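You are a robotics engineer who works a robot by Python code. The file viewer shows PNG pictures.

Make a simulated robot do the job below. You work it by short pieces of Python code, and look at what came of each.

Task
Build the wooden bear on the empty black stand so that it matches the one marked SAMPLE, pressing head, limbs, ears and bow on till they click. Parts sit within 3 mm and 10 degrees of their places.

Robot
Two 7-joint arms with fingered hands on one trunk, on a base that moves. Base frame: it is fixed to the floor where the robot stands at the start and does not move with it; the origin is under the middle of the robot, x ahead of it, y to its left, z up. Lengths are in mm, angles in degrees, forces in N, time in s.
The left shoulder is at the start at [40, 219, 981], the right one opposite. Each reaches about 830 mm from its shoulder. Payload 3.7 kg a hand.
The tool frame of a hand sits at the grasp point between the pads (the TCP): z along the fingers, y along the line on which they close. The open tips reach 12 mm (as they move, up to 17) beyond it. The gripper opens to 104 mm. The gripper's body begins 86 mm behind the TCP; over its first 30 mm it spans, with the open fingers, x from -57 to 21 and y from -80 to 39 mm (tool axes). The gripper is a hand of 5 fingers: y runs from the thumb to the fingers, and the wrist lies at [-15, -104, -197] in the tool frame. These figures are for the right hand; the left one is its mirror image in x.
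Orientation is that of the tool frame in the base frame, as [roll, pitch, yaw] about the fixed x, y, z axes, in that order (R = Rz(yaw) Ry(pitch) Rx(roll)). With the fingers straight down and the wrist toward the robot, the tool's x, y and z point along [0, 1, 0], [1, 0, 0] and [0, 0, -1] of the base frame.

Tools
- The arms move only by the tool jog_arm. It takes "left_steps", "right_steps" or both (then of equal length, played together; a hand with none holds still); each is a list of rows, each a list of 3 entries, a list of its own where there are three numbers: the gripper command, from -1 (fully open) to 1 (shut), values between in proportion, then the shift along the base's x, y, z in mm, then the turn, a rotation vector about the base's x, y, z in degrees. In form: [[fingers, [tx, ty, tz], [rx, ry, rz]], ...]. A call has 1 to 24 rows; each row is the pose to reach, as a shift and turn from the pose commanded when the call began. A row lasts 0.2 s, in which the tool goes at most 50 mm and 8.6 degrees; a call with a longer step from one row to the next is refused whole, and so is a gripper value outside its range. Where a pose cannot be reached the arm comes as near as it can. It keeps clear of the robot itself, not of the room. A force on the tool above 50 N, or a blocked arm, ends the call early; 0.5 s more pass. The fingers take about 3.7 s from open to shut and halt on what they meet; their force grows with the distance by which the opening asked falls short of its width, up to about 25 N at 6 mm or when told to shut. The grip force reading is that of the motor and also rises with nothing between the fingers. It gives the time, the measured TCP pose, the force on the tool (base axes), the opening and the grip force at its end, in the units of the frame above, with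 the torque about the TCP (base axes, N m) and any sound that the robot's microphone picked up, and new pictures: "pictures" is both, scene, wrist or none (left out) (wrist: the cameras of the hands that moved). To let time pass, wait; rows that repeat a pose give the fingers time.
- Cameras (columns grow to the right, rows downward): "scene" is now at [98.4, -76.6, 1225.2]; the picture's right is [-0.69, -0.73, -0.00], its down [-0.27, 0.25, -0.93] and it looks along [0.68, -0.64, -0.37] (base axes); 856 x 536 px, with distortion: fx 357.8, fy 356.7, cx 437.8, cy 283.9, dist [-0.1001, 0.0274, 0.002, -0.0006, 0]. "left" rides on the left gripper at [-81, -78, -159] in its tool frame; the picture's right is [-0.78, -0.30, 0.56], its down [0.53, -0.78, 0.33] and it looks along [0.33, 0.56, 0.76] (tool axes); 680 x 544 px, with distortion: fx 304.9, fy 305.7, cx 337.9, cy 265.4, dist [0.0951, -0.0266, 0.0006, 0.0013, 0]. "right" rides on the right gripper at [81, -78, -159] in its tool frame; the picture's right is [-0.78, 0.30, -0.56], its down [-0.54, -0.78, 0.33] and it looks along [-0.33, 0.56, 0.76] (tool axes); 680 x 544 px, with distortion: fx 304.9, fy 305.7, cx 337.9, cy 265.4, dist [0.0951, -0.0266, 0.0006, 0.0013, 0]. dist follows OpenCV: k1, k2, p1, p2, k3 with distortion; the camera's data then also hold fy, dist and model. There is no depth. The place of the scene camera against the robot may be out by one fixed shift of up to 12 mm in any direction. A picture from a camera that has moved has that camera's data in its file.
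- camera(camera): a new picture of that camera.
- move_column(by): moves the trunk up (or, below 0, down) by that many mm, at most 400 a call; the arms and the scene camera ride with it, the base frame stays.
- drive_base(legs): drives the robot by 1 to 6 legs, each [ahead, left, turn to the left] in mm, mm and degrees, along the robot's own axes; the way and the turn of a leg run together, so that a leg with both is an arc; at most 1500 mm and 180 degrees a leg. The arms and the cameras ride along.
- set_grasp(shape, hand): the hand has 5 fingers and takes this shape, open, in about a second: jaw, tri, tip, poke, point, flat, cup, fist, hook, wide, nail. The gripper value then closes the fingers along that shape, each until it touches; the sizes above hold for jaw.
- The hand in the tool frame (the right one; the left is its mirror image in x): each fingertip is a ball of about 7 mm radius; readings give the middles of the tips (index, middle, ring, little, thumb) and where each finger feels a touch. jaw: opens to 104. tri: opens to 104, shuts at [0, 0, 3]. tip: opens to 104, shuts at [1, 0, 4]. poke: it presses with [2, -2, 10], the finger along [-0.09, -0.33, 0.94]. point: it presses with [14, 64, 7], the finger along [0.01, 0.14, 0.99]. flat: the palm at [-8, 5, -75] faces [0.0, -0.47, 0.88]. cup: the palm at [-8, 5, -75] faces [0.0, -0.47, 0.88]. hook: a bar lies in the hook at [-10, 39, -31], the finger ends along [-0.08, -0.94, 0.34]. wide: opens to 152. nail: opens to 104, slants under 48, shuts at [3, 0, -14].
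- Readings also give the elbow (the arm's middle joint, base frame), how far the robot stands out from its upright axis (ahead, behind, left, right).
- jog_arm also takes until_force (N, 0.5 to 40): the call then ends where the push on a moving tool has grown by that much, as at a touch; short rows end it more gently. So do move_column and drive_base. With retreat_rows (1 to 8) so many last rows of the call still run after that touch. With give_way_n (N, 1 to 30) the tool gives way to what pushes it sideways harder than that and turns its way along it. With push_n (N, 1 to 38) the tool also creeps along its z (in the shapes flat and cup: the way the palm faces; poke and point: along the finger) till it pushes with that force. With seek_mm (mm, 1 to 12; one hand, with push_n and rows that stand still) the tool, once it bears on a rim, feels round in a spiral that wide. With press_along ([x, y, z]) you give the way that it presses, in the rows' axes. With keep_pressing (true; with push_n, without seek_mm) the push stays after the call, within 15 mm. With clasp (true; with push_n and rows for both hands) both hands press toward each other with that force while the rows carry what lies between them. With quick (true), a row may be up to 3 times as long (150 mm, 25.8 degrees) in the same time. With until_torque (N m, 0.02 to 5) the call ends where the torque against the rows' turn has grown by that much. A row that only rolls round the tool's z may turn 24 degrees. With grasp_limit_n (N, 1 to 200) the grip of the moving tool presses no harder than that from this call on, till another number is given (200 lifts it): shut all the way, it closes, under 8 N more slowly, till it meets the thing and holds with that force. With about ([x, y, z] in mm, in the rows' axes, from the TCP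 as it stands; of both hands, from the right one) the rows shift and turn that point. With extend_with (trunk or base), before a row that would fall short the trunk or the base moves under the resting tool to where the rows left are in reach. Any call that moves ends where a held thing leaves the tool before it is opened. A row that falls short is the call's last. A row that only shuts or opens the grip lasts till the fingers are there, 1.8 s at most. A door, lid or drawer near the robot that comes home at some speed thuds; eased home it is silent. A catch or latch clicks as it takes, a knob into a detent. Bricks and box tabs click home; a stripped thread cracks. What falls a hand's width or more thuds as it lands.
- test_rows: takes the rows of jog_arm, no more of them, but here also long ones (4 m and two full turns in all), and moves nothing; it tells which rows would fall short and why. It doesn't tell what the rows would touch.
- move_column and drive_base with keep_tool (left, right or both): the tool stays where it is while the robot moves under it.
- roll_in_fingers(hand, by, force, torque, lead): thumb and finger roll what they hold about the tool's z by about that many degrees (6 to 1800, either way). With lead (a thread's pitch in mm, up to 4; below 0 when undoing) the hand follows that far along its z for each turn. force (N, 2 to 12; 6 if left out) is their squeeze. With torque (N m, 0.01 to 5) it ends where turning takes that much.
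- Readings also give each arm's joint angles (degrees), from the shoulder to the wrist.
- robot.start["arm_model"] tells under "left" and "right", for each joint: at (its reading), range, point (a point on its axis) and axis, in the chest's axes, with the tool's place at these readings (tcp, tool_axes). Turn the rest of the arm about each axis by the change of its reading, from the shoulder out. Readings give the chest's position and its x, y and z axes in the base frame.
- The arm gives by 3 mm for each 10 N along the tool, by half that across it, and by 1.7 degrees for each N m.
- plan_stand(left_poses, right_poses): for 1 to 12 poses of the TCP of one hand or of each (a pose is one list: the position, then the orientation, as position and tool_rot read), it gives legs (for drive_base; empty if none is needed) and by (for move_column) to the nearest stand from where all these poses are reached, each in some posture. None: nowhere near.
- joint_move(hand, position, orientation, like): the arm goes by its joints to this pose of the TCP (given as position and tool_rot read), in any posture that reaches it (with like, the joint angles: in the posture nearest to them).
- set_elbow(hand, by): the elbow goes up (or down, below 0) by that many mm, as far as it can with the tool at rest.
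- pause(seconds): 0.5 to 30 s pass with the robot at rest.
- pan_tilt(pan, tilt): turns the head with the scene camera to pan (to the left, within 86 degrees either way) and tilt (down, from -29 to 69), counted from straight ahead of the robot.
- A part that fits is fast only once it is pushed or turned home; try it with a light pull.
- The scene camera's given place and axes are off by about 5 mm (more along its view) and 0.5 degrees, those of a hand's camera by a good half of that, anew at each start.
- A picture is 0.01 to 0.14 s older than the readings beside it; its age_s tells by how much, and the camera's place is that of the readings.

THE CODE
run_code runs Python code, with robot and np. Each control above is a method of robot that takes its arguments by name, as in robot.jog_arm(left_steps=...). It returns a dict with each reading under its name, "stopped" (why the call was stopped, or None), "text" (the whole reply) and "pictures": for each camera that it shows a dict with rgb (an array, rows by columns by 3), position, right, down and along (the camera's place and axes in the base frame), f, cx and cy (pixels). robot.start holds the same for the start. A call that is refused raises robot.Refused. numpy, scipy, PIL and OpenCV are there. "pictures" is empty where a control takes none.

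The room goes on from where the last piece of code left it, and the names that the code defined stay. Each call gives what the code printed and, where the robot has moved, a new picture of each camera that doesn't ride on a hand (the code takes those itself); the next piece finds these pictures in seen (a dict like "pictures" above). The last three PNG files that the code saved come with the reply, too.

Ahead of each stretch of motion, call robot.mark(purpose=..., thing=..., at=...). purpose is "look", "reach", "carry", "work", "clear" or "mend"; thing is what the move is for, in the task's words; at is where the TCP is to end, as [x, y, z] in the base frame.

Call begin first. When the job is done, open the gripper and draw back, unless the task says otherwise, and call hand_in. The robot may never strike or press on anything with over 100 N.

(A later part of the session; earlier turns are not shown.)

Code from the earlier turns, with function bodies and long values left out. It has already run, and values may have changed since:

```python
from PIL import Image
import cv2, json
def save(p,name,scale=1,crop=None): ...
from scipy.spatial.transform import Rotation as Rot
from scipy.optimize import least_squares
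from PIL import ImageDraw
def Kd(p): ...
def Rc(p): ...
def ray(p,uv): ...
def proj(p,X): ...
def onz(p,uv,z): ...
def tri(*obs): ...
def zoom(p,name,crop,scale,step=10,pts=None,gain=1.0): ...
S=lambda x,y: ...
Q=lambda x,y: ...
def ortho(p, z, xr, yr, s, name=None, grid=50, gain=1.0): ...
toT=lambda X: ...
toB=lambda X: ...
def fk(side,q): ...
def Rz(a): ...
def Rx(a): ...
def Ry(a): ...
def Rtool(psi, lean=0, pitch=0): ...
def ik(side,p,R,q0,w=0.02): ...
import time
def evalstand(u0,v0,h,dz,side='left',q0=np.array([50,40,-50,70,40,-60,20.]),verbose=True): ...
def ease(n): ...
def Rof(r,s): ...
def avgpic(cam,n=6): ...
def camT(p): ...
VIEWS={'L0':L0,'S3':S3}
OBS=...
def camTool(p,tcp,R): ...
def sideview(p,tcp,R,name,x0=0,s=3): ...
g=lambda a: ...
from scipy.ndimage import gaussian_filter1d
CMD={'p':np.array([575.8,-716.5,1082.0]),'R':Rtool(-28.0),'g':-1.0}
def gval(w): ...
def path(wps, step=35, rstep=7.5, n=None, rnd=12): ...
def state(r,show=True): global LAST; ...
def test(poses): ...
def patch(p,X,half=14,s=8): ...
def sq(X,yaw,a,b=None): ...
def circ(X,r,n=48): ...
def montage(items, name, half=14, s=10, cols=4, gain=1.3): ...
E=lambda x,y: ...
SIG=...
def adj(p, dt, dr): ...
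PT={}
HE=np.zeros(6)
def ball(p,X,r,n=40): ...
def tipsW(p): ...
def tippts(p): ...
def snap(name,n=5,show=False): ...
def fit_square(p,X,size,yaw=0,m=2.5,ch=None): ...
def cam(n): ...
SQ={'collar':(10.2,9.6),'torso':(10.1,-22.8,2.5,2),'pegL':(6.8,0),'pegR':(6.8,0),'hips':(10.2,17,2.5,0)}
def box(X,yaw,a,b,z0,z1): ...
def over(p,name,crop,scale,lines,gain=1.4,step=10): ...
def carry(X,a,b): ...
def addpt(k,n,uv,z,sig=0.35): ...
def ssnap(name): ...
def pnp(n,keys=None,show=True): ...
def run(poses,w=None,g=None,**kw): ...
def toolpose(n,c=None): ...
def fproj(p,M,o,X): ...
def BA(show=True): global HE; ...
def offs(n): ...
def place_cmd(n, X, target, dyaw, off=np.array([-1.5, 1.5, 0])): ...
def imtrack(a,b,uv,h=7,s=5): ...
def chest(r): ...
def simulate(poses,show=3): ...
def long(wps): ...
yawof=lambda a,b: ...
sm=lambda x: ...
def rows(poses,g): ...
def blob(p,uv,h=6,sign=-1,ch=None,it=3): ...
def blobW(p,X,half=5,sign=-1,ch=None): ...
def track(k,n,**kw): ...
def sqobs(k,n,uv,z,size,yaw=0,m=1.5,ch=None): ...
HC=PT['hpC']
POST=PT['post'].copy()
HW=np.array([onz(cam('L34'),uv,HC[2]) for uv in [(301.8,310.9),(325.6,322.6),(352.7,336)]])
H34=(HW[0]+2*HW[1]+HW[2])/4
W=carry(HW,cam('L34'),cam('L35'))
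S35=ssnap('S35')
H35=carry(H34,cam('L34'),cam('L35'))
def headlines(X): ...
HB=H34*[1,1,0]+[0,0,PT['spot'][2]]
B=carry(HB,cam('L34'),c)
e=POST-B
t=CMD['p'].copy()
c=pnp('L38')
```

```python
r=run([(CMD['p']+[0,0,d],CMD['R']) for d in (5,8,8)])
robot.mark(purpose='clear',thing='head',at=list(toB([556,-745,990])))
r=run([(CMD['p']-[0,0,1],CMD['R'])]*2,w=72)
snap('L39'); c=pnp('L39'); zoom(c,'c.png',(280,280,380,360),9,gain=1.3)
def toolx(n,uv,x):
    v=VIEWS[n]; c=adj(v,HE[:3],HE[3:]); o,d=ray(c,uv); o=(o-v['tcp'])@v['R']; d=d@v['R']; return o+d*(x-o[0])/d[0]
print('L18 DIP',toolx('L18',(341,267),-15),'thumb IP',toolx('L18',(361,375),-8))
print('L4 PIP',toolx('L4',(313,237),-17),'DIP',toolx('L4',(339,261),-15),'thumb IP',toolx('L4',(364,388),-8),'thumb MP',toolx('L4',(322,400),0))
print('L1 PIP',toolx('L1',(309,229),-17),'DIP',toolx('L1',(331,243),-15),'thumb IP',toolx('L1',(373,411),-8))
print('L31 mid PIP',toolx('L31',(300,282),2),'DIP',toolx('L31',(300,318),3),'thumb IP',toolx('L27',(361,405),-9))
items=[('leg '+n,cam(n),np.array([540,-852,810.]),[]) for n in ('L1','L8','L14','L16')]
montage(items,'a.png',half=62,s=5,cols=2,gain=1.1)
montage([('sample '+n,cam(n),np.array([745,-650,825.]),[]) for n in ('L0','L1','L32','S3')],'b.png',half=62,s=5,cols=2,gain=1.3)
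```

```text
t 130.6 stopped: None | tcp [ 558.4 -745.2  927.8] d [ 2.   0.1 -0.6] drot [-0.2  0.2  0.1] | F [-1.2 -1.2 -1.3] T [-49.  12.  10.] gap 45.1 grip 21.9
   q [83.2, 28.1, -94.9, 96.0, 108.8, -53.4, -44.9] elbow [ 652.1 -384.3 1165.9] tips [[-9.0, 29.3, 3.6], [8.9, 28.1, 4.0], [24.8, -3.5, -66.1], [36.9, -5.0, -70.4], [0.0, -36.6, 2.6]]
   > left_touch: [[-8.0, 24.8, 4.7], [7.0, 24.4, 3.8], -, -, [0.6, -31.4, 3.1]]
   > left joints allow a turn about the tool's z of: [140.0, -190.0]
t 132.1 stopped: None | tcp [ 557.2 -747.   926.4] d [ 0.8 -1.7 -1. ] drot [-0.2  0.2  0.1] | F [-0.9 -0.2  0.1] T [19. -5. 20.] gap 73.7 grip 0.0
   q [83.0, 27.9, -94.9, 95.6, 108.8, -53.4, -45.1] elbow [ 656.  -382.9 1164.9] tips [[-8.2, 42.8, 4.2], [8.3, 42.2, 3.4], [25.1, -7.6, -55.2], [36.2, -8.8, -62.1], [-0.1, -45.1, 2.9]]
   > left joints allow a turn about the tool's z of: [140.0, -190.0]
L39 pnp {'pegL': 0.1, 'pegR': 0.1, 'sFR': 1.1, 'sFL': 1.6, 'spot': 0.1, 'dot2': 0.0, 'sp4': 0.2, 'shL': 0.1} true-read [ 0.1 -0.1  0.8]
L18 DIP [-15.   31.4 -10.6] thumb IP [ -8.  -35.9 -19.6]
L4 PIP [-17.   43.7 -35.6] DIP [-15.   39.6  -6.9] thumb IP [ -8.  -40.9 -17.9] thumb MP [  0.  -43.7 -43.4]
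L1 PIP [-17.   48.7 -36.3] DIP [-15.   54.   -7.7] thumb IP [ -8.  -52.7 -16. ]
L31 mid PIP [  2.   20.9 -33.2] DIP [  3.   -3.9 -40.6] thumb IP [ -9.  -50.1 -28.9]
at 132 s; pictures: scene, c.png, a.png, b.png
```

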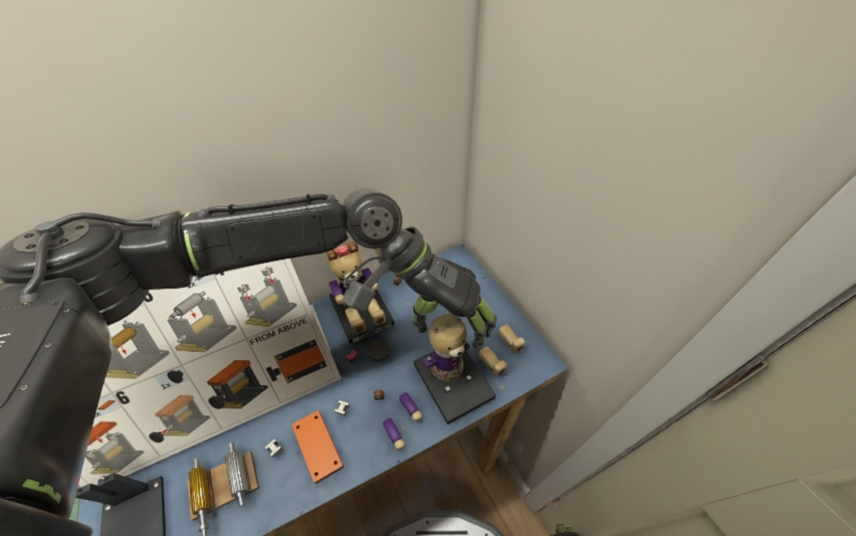

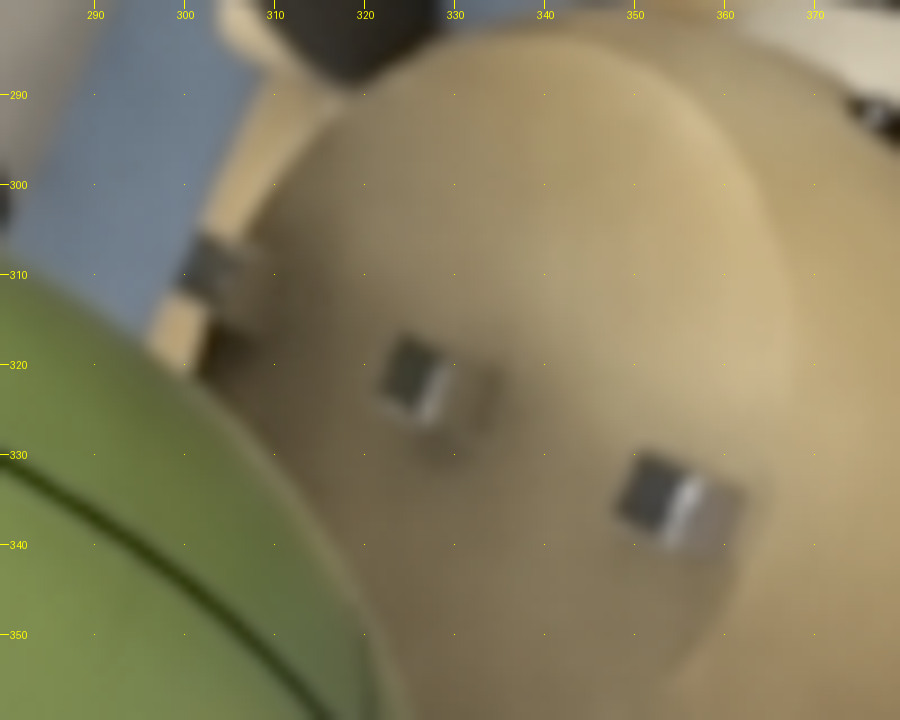

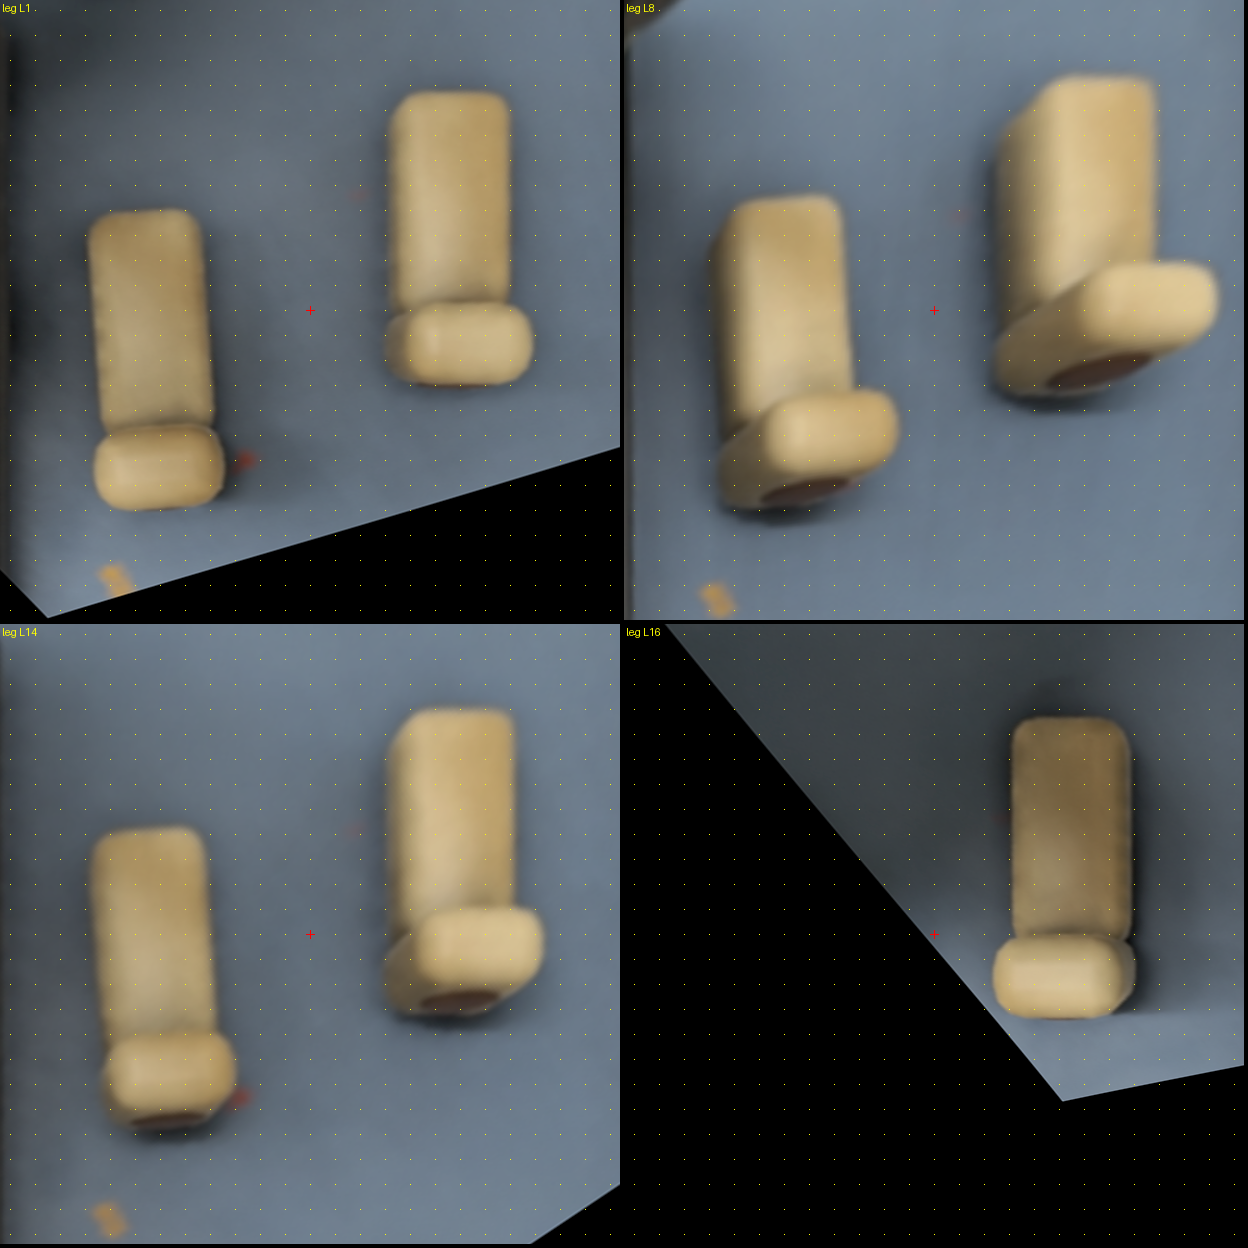

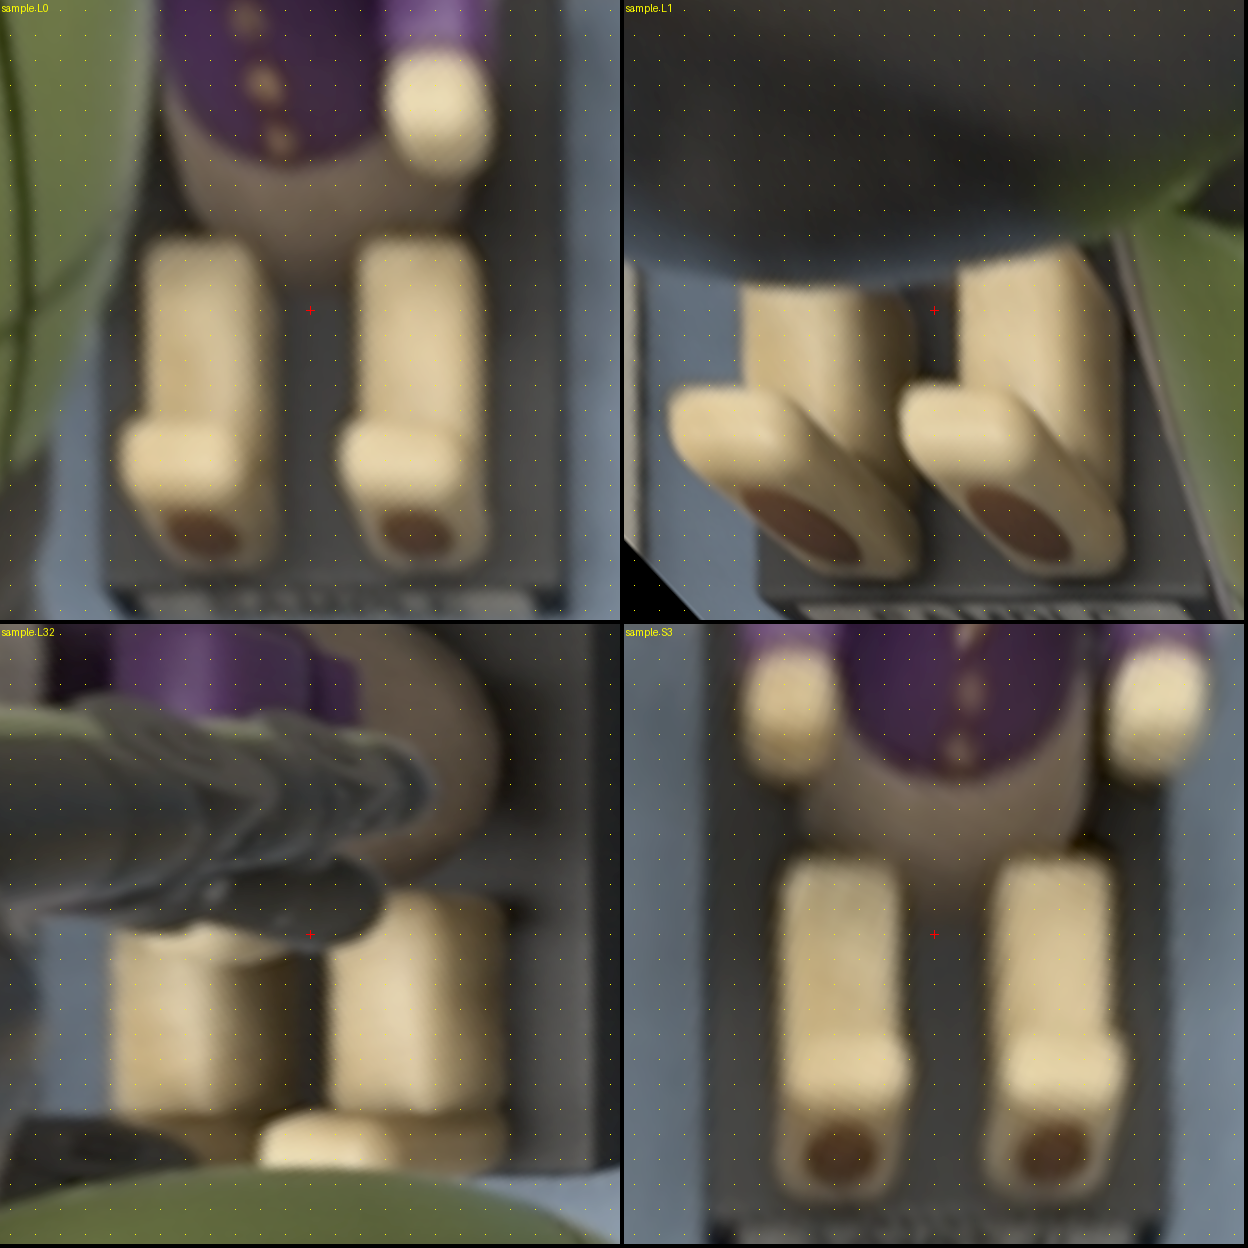

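```python
from scipy.spatial import ConvexHull
from scipy.ndimage import map_coordinates
i_=np.arange(700)+.5; ph=np.arccos(1-2*i_/700); th=np.pi*(1+5**.5)*i_
SPH=np.stack([np.cos(th)*np.sin(ph),np.sin(th)*np.sin(ph),np.cos(ph)],1)
a_=np.linspace(0,np.pi/2,7); OCT=np.unique(np.array([[np.cos(a)*np.sin(b),np.sin(a)*np.sin(b),np.cos(b)] for a in a_ for b in a_]).round(9),axis=0)
SG=np.array([[i,j,k] for i in(1,-1) for j in(1,-1) for k in(1,-1)])
def rbox(c,h,rho):
    h=np.array(h,float); rho=np.minimum(np.abs(rho)*np.ones(3),h)
    return (np.array(c)+SG[:,None,:]*((h-rho)+OCT*rho)[None]).reshape(-1,3)
def posed(P,x):
    # x: pos(3), yaw, optional tilt about world u,v
    R=Rz(x[3]) if len(x)<6 else Rot.from_rotvec([x[4],x[5],0],degrees=True).as_matrix()@Rz(x[3])
    return [q@R.T+x[:3] for q in P]
def hulls(c,P):
    if '_M' not in c or c.get('_k') is not c['along']: c['_M']=Rc(c); c['_k']=c['along']
    out=[]
    for q in P:
        uv=fproj(c,c['_M'],c['position'],q); h=ConvexHull(uv); out.append((uv[h.vertices],h.equations))
    return out
sdist=lambda eq,x:(x@eq[:,:2].T+eq[:,2]).max(1)
TAN=lambda a:a[...,0]-a[...,2]
def edges(c,P,fn,rng=3,mind=14,okin=None,okout=None,mask=None,use=None):
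    H=hulls(c,P); im=c['rgb'].astype(float); out=[]
    for i,(V,eq) in enumerate(H):
        if use is not None and i not in use: out.append(np.zeros((0,2))); continue
        f=fn[i] if isinstance(fn,list) else fn
        V2=np.vstack([V,V[:1]]); s=np.r_[0,np.cumsum(np.linalg.norm(np.diff(V2,axis=0),axis=1))]; ss=np.arange(0,s[-1],2.0)
        at=lambda t:np.stack([np.interp(t%s[-1],s,V2[:,k]) for k in(0,1)],1)
        X=at(ss); T=at(ss+1)-at(ss-1); N=np.stack([T[:,1],-T[:,0]],1); N/=np.linalg.norm(N,axis=1)[:,None]; E_=[]
        for x,n in zip(X,N):
            if any(j!=i and sdist(H[j][1],x[None])[0]<2.5 for j in range(len(H))): continue
            if min(x)<rng+4 or x[0]>im.shape[1]-rng-5 or x[1]>im.shape[0]-rng-5 or (mask and not mask(x)): continue
            t=np.arange(-rng-2.5,rng+2.51,.25); q=x+t[:,None]*n
            col=np.stack([map_coordinates(im[...,k],[q[:,1],q[:,0]],order=1) for k in range(3)],1); v=f(col)
            d=-gaussian_filter1d(v,3,order=1); j=d[10:-10].argmax()+10
            if j in(10,len(t)-11) or v[j-9]-v[j+9]<mind: continue
            if (okin and not okin(col[j-9])) or (okout and not okout(col[j+9])): continue
            w=np.clip(d[j-6:j+7],0,None)**2; E_.append(x+n*(w@t[j-6:j+7])/w.sum())
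        out.append(np.array(E_).reshape(-1,2))
    return out
def silfit(model,x0,sig,views,fn,iters=(4,2.5,1.5),**kw):
    # model(x)->list of objects (each a list of convex pieces); views: list of (cam,[object ids],mask)
    x0=np.array(x0,float); x=x0.copy(); sig=np.array(sig,float); free=sig>0
    for rng in iters:
        O=model(x); ED=[[edges(v[0],O[k],fn,rng,mask=v[2] if len(v)>2 else None,**kw) for k in v[1]] for v in views]
        def f(y):
            z=x0.copy(); z[free]=x0[free]+y-1; O=model(z); res=[(y-1)/sig[free]]
            for v,ee in zip(views,ED):
                for k,e in zip(v[1],ee):
                    for (V,eq),pts in zip(hulls(v[0],O[k]),e):
                        if len(pts): res.append(sdist(eq,pts)/0.6)
            return np.concatenate(res)
        s=least_squares(f,(x-x0)[free]+1,loss='soft_l1',f_scale=0.8,diff_step=2e-3,max_nfev=15); x[free]=x0[free]+s.x-1
    r_=s.fun[free.sum():]*0.6; print('n',len(r_),'median|res| px',round(float(np.median(abs(r_))),2))
    return x,ED
def showfit(model,x,views,ED,name,size=400,cols=3,gain=1.3,pad=8):
    O=model(x); im=Image.new('RGB',(cols*size,((len(views)+cols-1)//cols)*size))
    for i,v in enumerate(views):
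        H=[h for k in v[1] for h in hulls(v[0],O[k])]; A=np.vstack([h[0] for h in H]); m=(A.min(0)+A.max(0))/2; w=int((A.max(0)-A.min(0)).max()+2*pad); x0,y0=(m-w/2).astype(int); s=size/w
        t=Image.fromarray((255*(v[0]['rgb']/255.)**(1/gain)).astype(np.uint8)).crop((x0,y0,x0+w,y0+w)).resize((size,size),Image.BICUBIC); d=ImageDraw.Draw(t)
        for V,_ in H: d.line([((a-x0+.5)*s,(b-y0+.5)*s) for a,b in np.vstack([V,V[:1]])],fill=(0,255,0))
        if ED:
            for e in ED[i]:
                for a,b in np.vstack(e): d.ellipse([(a-x0+.5)*s-1,(b-y0+.5)*s-1,(a-x0+.5)*s+1,(b-y0+.5)*s+1],fill=(255,0,0))
        im.paste(t,((i%cols)*size,(i//cols)*size))
    im.save(name)
ZT=800.0
def legP(s):
    # origin: rear end, bottom, middle; s=L,W,H,rho_x,rho,footT,footW,footH,rho_f
    L,W_,H,rx,ro,fT,fW,fH,rf=s
    return [rbox([-(L-6)/2,0,H/2],[(L-6)/2,W_/2,H/2],[rx,ro,ro]),rbox([-L+fT/2,0,fH/2],[fT/2,fW/2,fH/2],rf)]
mLegs=lambda x:[posed(legP(x[6:]),[x[0],x[1],ZT,x[2]]),posed(legP(x[6:]),[x[3],x[4],ZT,x[5]])]
vs=[(cam(n),[0,1]) for n in ('L1','L2','L5','L8','L14','L15','L31')]+[(cam('L16'),[1])]
t0=time.time(); xl,ED=silfit(mLegs,[559.5,-819,3.5,582.5,-879.5,0, 58,22,20,4,6,15,23.5,32,6],[5]*15,vs,TAN); print(xl,time.time()-t0)
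showfit(mLegs,xl,vs[:6],ED,'a.png',420)
```

```text
n 1873 median|res| px 0.25
[ 559.3 -819.     4.1  582.2 -879.7    0.2   57.3   22.3   21.2    5.3    7.3   15.5   24.2   32.6    6.5] 2.4655356407165527
at 132 s; pictures: a.png
```

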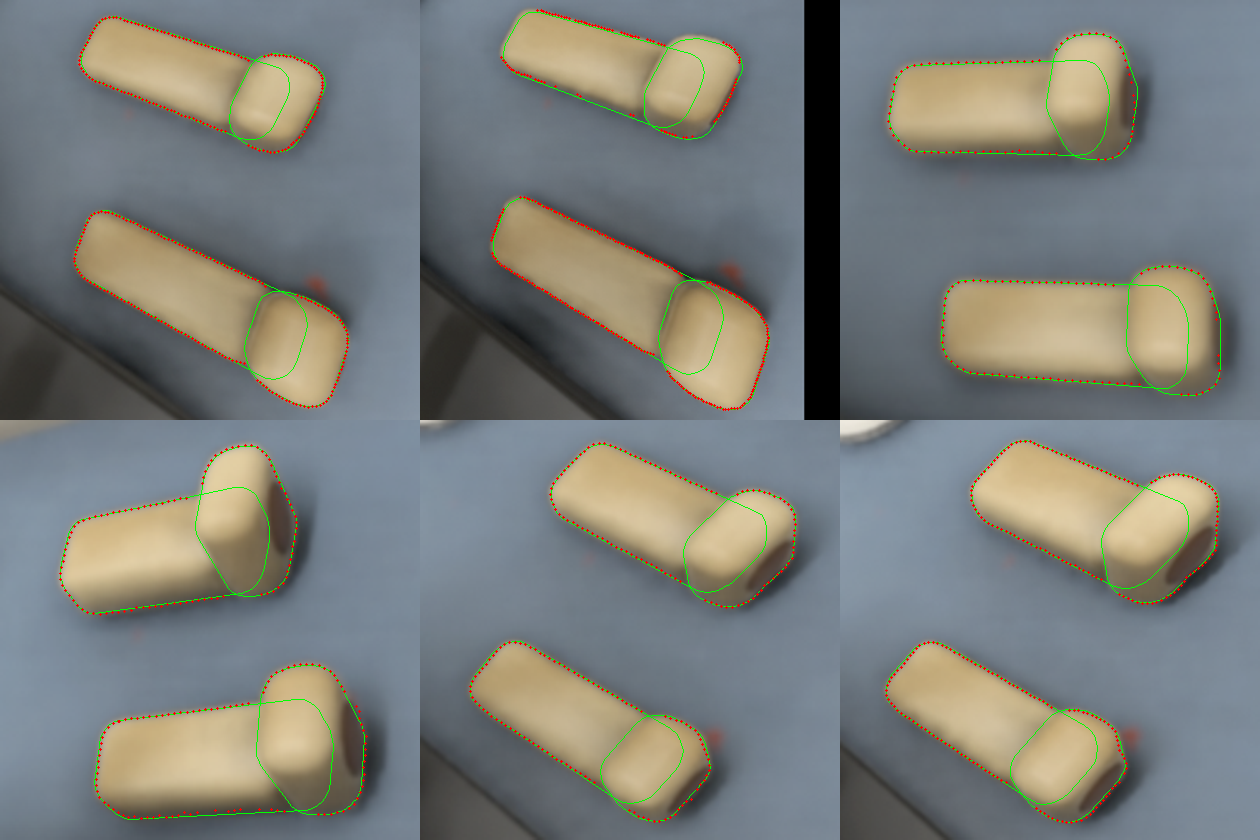

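```python
LS_=xl[6:].copy()
DARK=lambda a:-a[...,2]
isblue=lambda c:c[2]-c[0]>10 and c[2]>55 and c[1]>c[0]
isdark=lambda c:c.max()<95 and abs(c[2]-c[0])<12
plate=lambda s:[rbox([0,0,s[2]/2],[s[0]/2,s[1]/2,s[2]/2],s[3])]
mPl=lambda x:[posed(plate(x[6:]),[x[0],x[1],ZT,x[2]]),posed(plate(x[6:]),[x[3],x[4],ZT,x[5]])]
vs=[(cam('L0'),[0,1]),(cam('L32'),[0,1]),(cam('L1'),[0,1]),(cam('S3'),[0,1]),(cam('L34'),[0,1]),(cam('L5'),[0,1]),(cam('L12'),[0]),(cam('L35'),[0]),(cam('L9'),[1])]
xp,ED=silfit(mPl,[534,-742.3,0,762,-652,0,127,95,14,1],[5]*9+[1],vs,DARK,iters=(5,3,2,1.5),okin=isdark,okout=isblue); print(xp)
showfit(mPl,xp,vs[:6],ED,'a.png',420)
ZP=ZT+xp[8]; SP=POST+np.r_[xp[3:5]-xp[:2],0]; print('sample post',SP)
mSL=lambda x:[posed(legP(LS_),[x[0],x[1]+x[3],x[2],0]),posed(legP(LS_),[x[0],x[1]-x[3],x[2],0])]
vs=[(cam(n),[0,1]) for n in ('L0','L1','L32','S3','L5')]
xs,ED=silfit(mSL,[SP[0]-30,SP[1],ZP,21],[5,5,0.5,1],vs,TAN,okout=lambda c:c[0]-c[2]<30,okin=lambda c:c[0]-c[2]>28); print(xs,'rear end from post',xs[0]-SP[0],'peg from post',PT['pegL'][0]-POST[0])
showfit(mSL,xs,vs,ED,'b.png',420)
```

```text
n 1495 median|res| px 0.21
[ 533.9 -742.6    0.2  758.2 -651.9    0.2  128.5   96.7   16.3    3.3]
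sample post [ 782.8 -651.5  908.1]
n 302 median|res| px 0.27
[ 753.3 -651.4  815.7   21.1] rear end from post -29.520745693826257 peg from post -41.09310147261738
at 132 s; pictures: a.png, b.png
```

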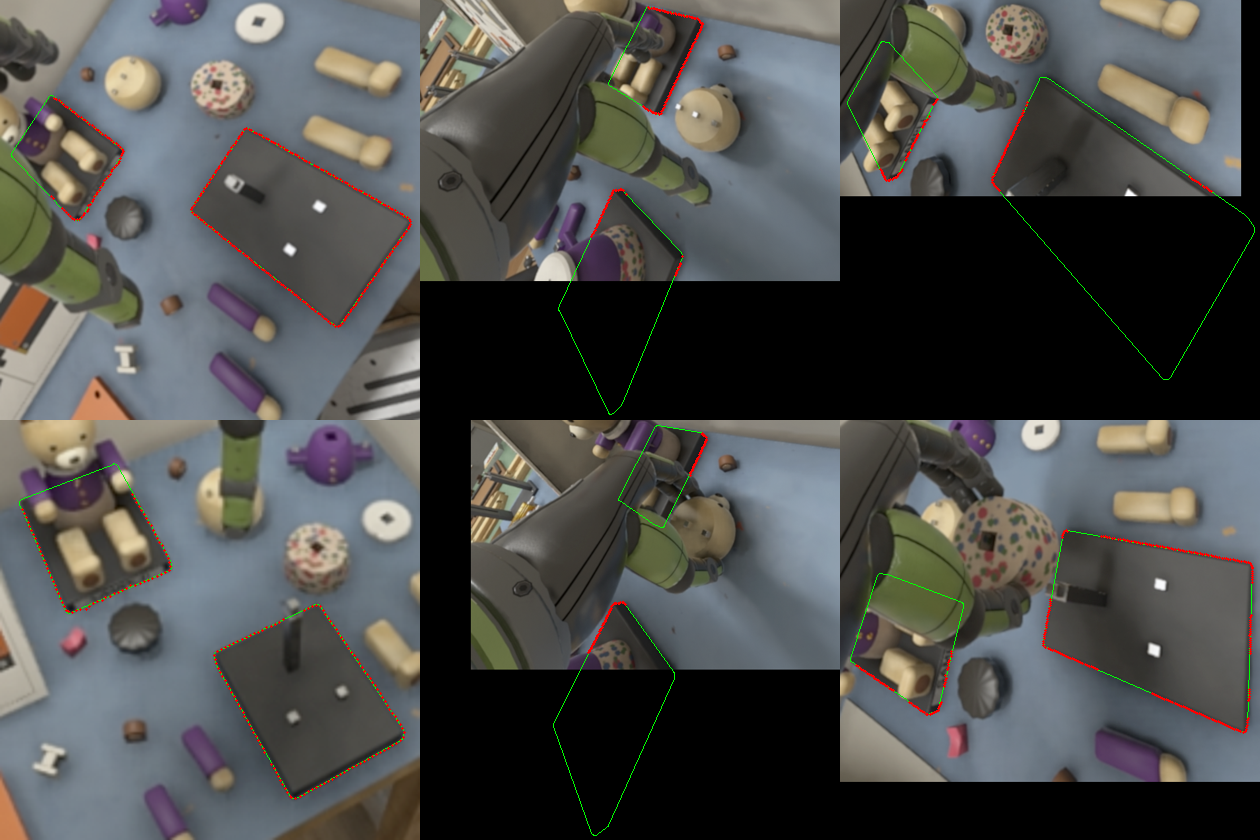

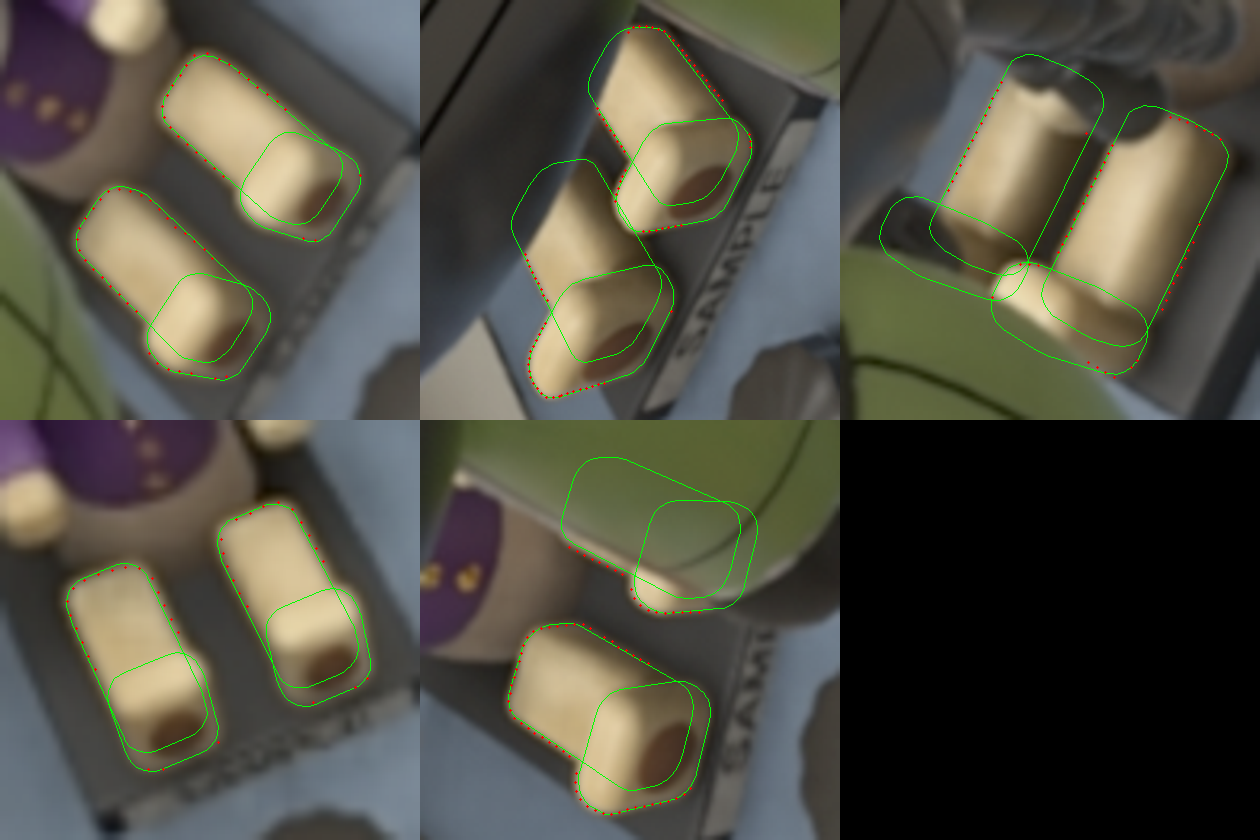

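```python
def crops(items,name,size=310,cols=4,gain=1.3):
    im=Image.new('RGB',(cols*size,((len(items)+cols-1)//cols)*size))
    for i,(n,X,half) in enumerate(items):
        p=cam(n); X=np.array(X,float); v=X-p['position']; v/=np.linalg.norm(v); rt=np.cross(v,[0,0,1.]); rt/=np.linalg.norm(rt); dn=np.cross(v,rt)
        t=(np.arange(size)+.5-size/2)*2*half/size; A,B=np.meshgrid(t,t); uv=proj(p,X+A.reshape(-1,1)*rt+B.reshape(-1,1)*dn).astype('f')
        a=cv2.remap(p['rgb'],uv[:,0].reshape(size,size),uv[:,1].reshape(size,size),cv2.INTER_CUBIC); q=Image.fromarray((255*(a/255.)**(1/gain)).astype(np.uint8)); ImageDraw.Draw(q).text((2,2),n,fill=(255,255,0)); im.paste(q,((i%cols)*size,(i//cols)*size))
    im.save(name)
crops([('L34',SP+[-15,-33,-30],40),('L32',SP+[-15,-33,-30],40),('L35',[522,-652,808],40),('L14',[522,-652,808],40),
('L34',SP+[0,0,48],35),('L32',SP+[0,0,48],35),('L12',SP+[0,0,48],35),('S3',SP+[0,0,48],35),
('L5',[662,-600,808],20),('L7',[662,-600,808],20),('L28',[662,-600,808],20),('L0',[662,-600,808],20),
('L35',[570,-612,808],20),('L15',[570,-612,808],20),('L10',[794,-750,810],20),('L34',[794,-750,810],20)],'a.png')
```

```text
at 132 s; pictures: a.png
```

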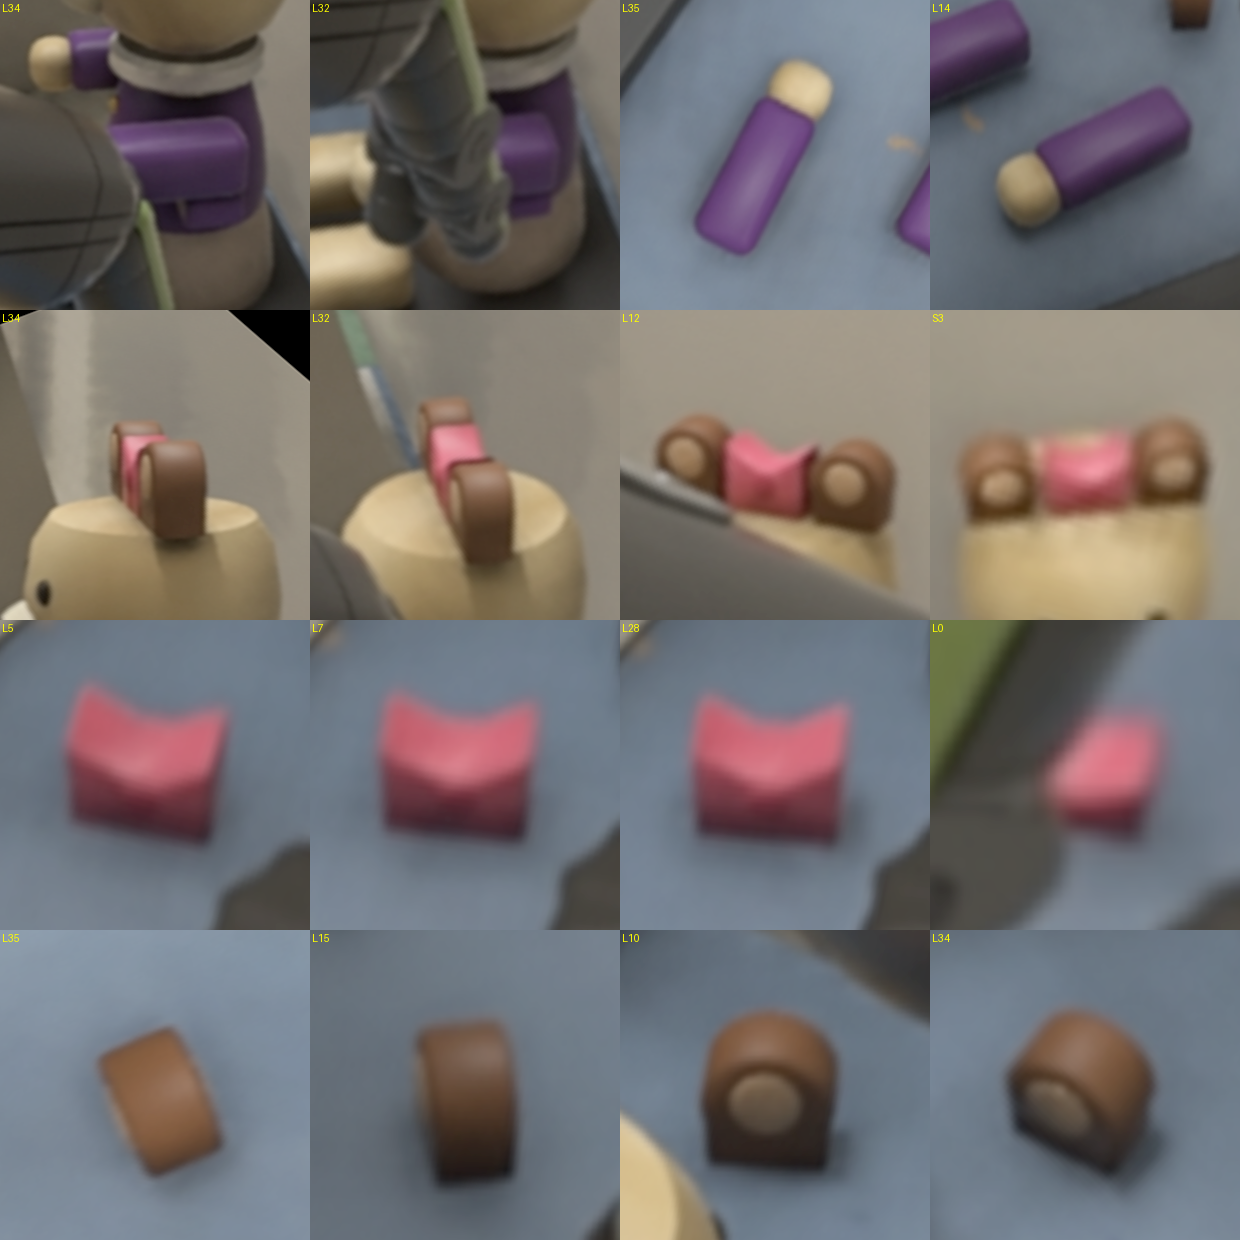

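```python
PUR=lambda a:a[...,0]+a[...,2]-2*a[...,1]
def armP(s):
    L,W_,H,rx,ro,Lh,hT,hW,rh=s
    return [rbox([-L/2,0,H/2],[L/2,W_/2,H/2],[rx,ro,ro]),rbox([-Lh+hT/2,0,H/2],[hT/2,hW/2,hW/2],rh)]
mA=lambda x:[posed(armP(x[6:]),[x[0],x[1],ZT,x[2]]),posed(armP(x[6:]),[x[3],x[4],ZT,x[5]])]
vs=[(cam(n),[0,1]) for n in ('L0','L35','L39','L12','L15','L5','S3')]
xa,ED=silfit(mA,[548,-651,7,519,-608,2, 40,16,16,3,5,52,14,16,6],[5]*15,vs,[PUR,TAN],iters=(6,4,2.5,1.5)); print('arms',xa); AS_=xa[6:].copy()
mSA=lambda x:[posed(armP(AS_),[x[0],x[1]+x[3],x[2],0]),posed(armP(AS_),[x[0],x[1]-x[3],x[2],0])]
v2=[(cam(n),[0,1] if n in('S3','L34') else [1]) for n in ('L34','L32','L0','S3')]
xsa,ED2=silfit(mSA,[SP[0]+8,SP[1],868,33.6],[5,1,5,.2],v2,[lambda a:a[...,0]+a[...,2]-1.3*a[...,1],TAN],okin=lambda c:c[0]>60 and c[0]>c[1]); print('sample arms',xsa,'rear from post',xsa[0]-SP[0])
showfit(mA,xa,vs[:4],ED,'t1.png',310,4); showfit(mSA,xsa,v2,ED2,'t2.png',310,4)
def earP(s):
    T,W_,H,rx,Wb=s; a=np.linspace(0,np.pi,19); P=[]
    for b in np.linspace(0,np.pi/2,4):
        for sg in (1,-1):
            x=sg*(T/2-rx+rx*np.sin(b)); rr=W_/2-rx+rx*np.cos(b)
            P+=[[x,rr*np.cos(t),H-W_/2+rr*np.sin(t)] for t in a]+[[x,rr-(W_-Wb)/2,0],[x,-rr+(W_-Wb)/2,0]]
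    return [np.array(P)]
BRN=lambda a:a[...,0]*0.7-a[...,2]
mE=lambda x:[posed(earP(x[6:]),[x[0],x[1],ZT,x[2]]),posed(earP(x[6:]),[x[3],x[4],ZT,x[5]])]
vs=[(cam(n),[0]) for n in ('L35','L15','L0','L39')]+[(cam(n),[1]) for n in ('L9','L10','L32','L34','L33')]
xe,ED=silfit(mE,[568,-615,-27,794.5,-749,30, 10,17,19,1.2,16.5],[5,5,15,5,5,15,3,3,3,.5,2],vs,BRN,iters=(5,3,2,1.5)); print('ears',xe); ES_=xe[6:].copy()
showfit(mE,xe,vs[:8],ED,'t3.png',310,4)
def bowP(s):
    T,W_,H,Hm=s
    return [np.array([[x*T/2,y,z] for x in(1,-1) for y,z in((0,0),(0,Hm),(sg*W_/2,0),(sg*W_/2,H))]) for sg in(1,-1)]
PNK=lambda a:a[...,0]*0.8-a[...,1]
mB=lambda x:[posed(bowP(x[3:]),[x[0],x[1],ZT,x[2]])]
vs=[(cam(n),[0]) for n in ('L5','L28','L0','S3','L7','L31','L8')]
xb,ED=silfit(mB,[663,-599,30,10,18,15,10],[5,5,15,3,3,3,3],vs,PNK,iters=(4,3,2,1.5),okin=lambda c:c[0]>c[1]+10,okout=lambda c:c[2]>c[0]); print('bow',xb); BS_=xb[3:].copy()
showfit(mB,xb,vs[:4],ED,'t4.png',310,4)
def stack(names,out):
    I=[Image.open(n) for n in names]; im=Image.new('RGB',(max(i.width for i in I),sum(i.height for i in I))); y=0
    for i in I: im.paste(i,(0,y)); y+=i.height
    import os
    im.save(out); [os.remove(n) for n in names]
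stack(['t1.png','t2.png'],'a.png'); stack(['t3.png','t4.png'],'b.png')
```

```text
n 832 median|res| px 0.2
arms [ 549.4 -650.4    7.3  521.  -607.8    4.3   40.2   16.2   17.4    4.1    5.2   52.    14.3   15.8    6.3]
n 113 median|res| px 0.31
sample arms [ 790.4 -652.   868.3   33. ] rear from post 7.5636703000635634
n 402 median|res| px 0.21
ears [ 569.  -614.3  -20.1  793.6 -749.4   34.    10.9   17.2   18.4    1.7   15.4]
n 237 median|res| px 0.23
bow [ 662.6 -598.8   26.     9.9   18.4   15.9   10. ]
at 132 s; pictures: a.png, b.png
```

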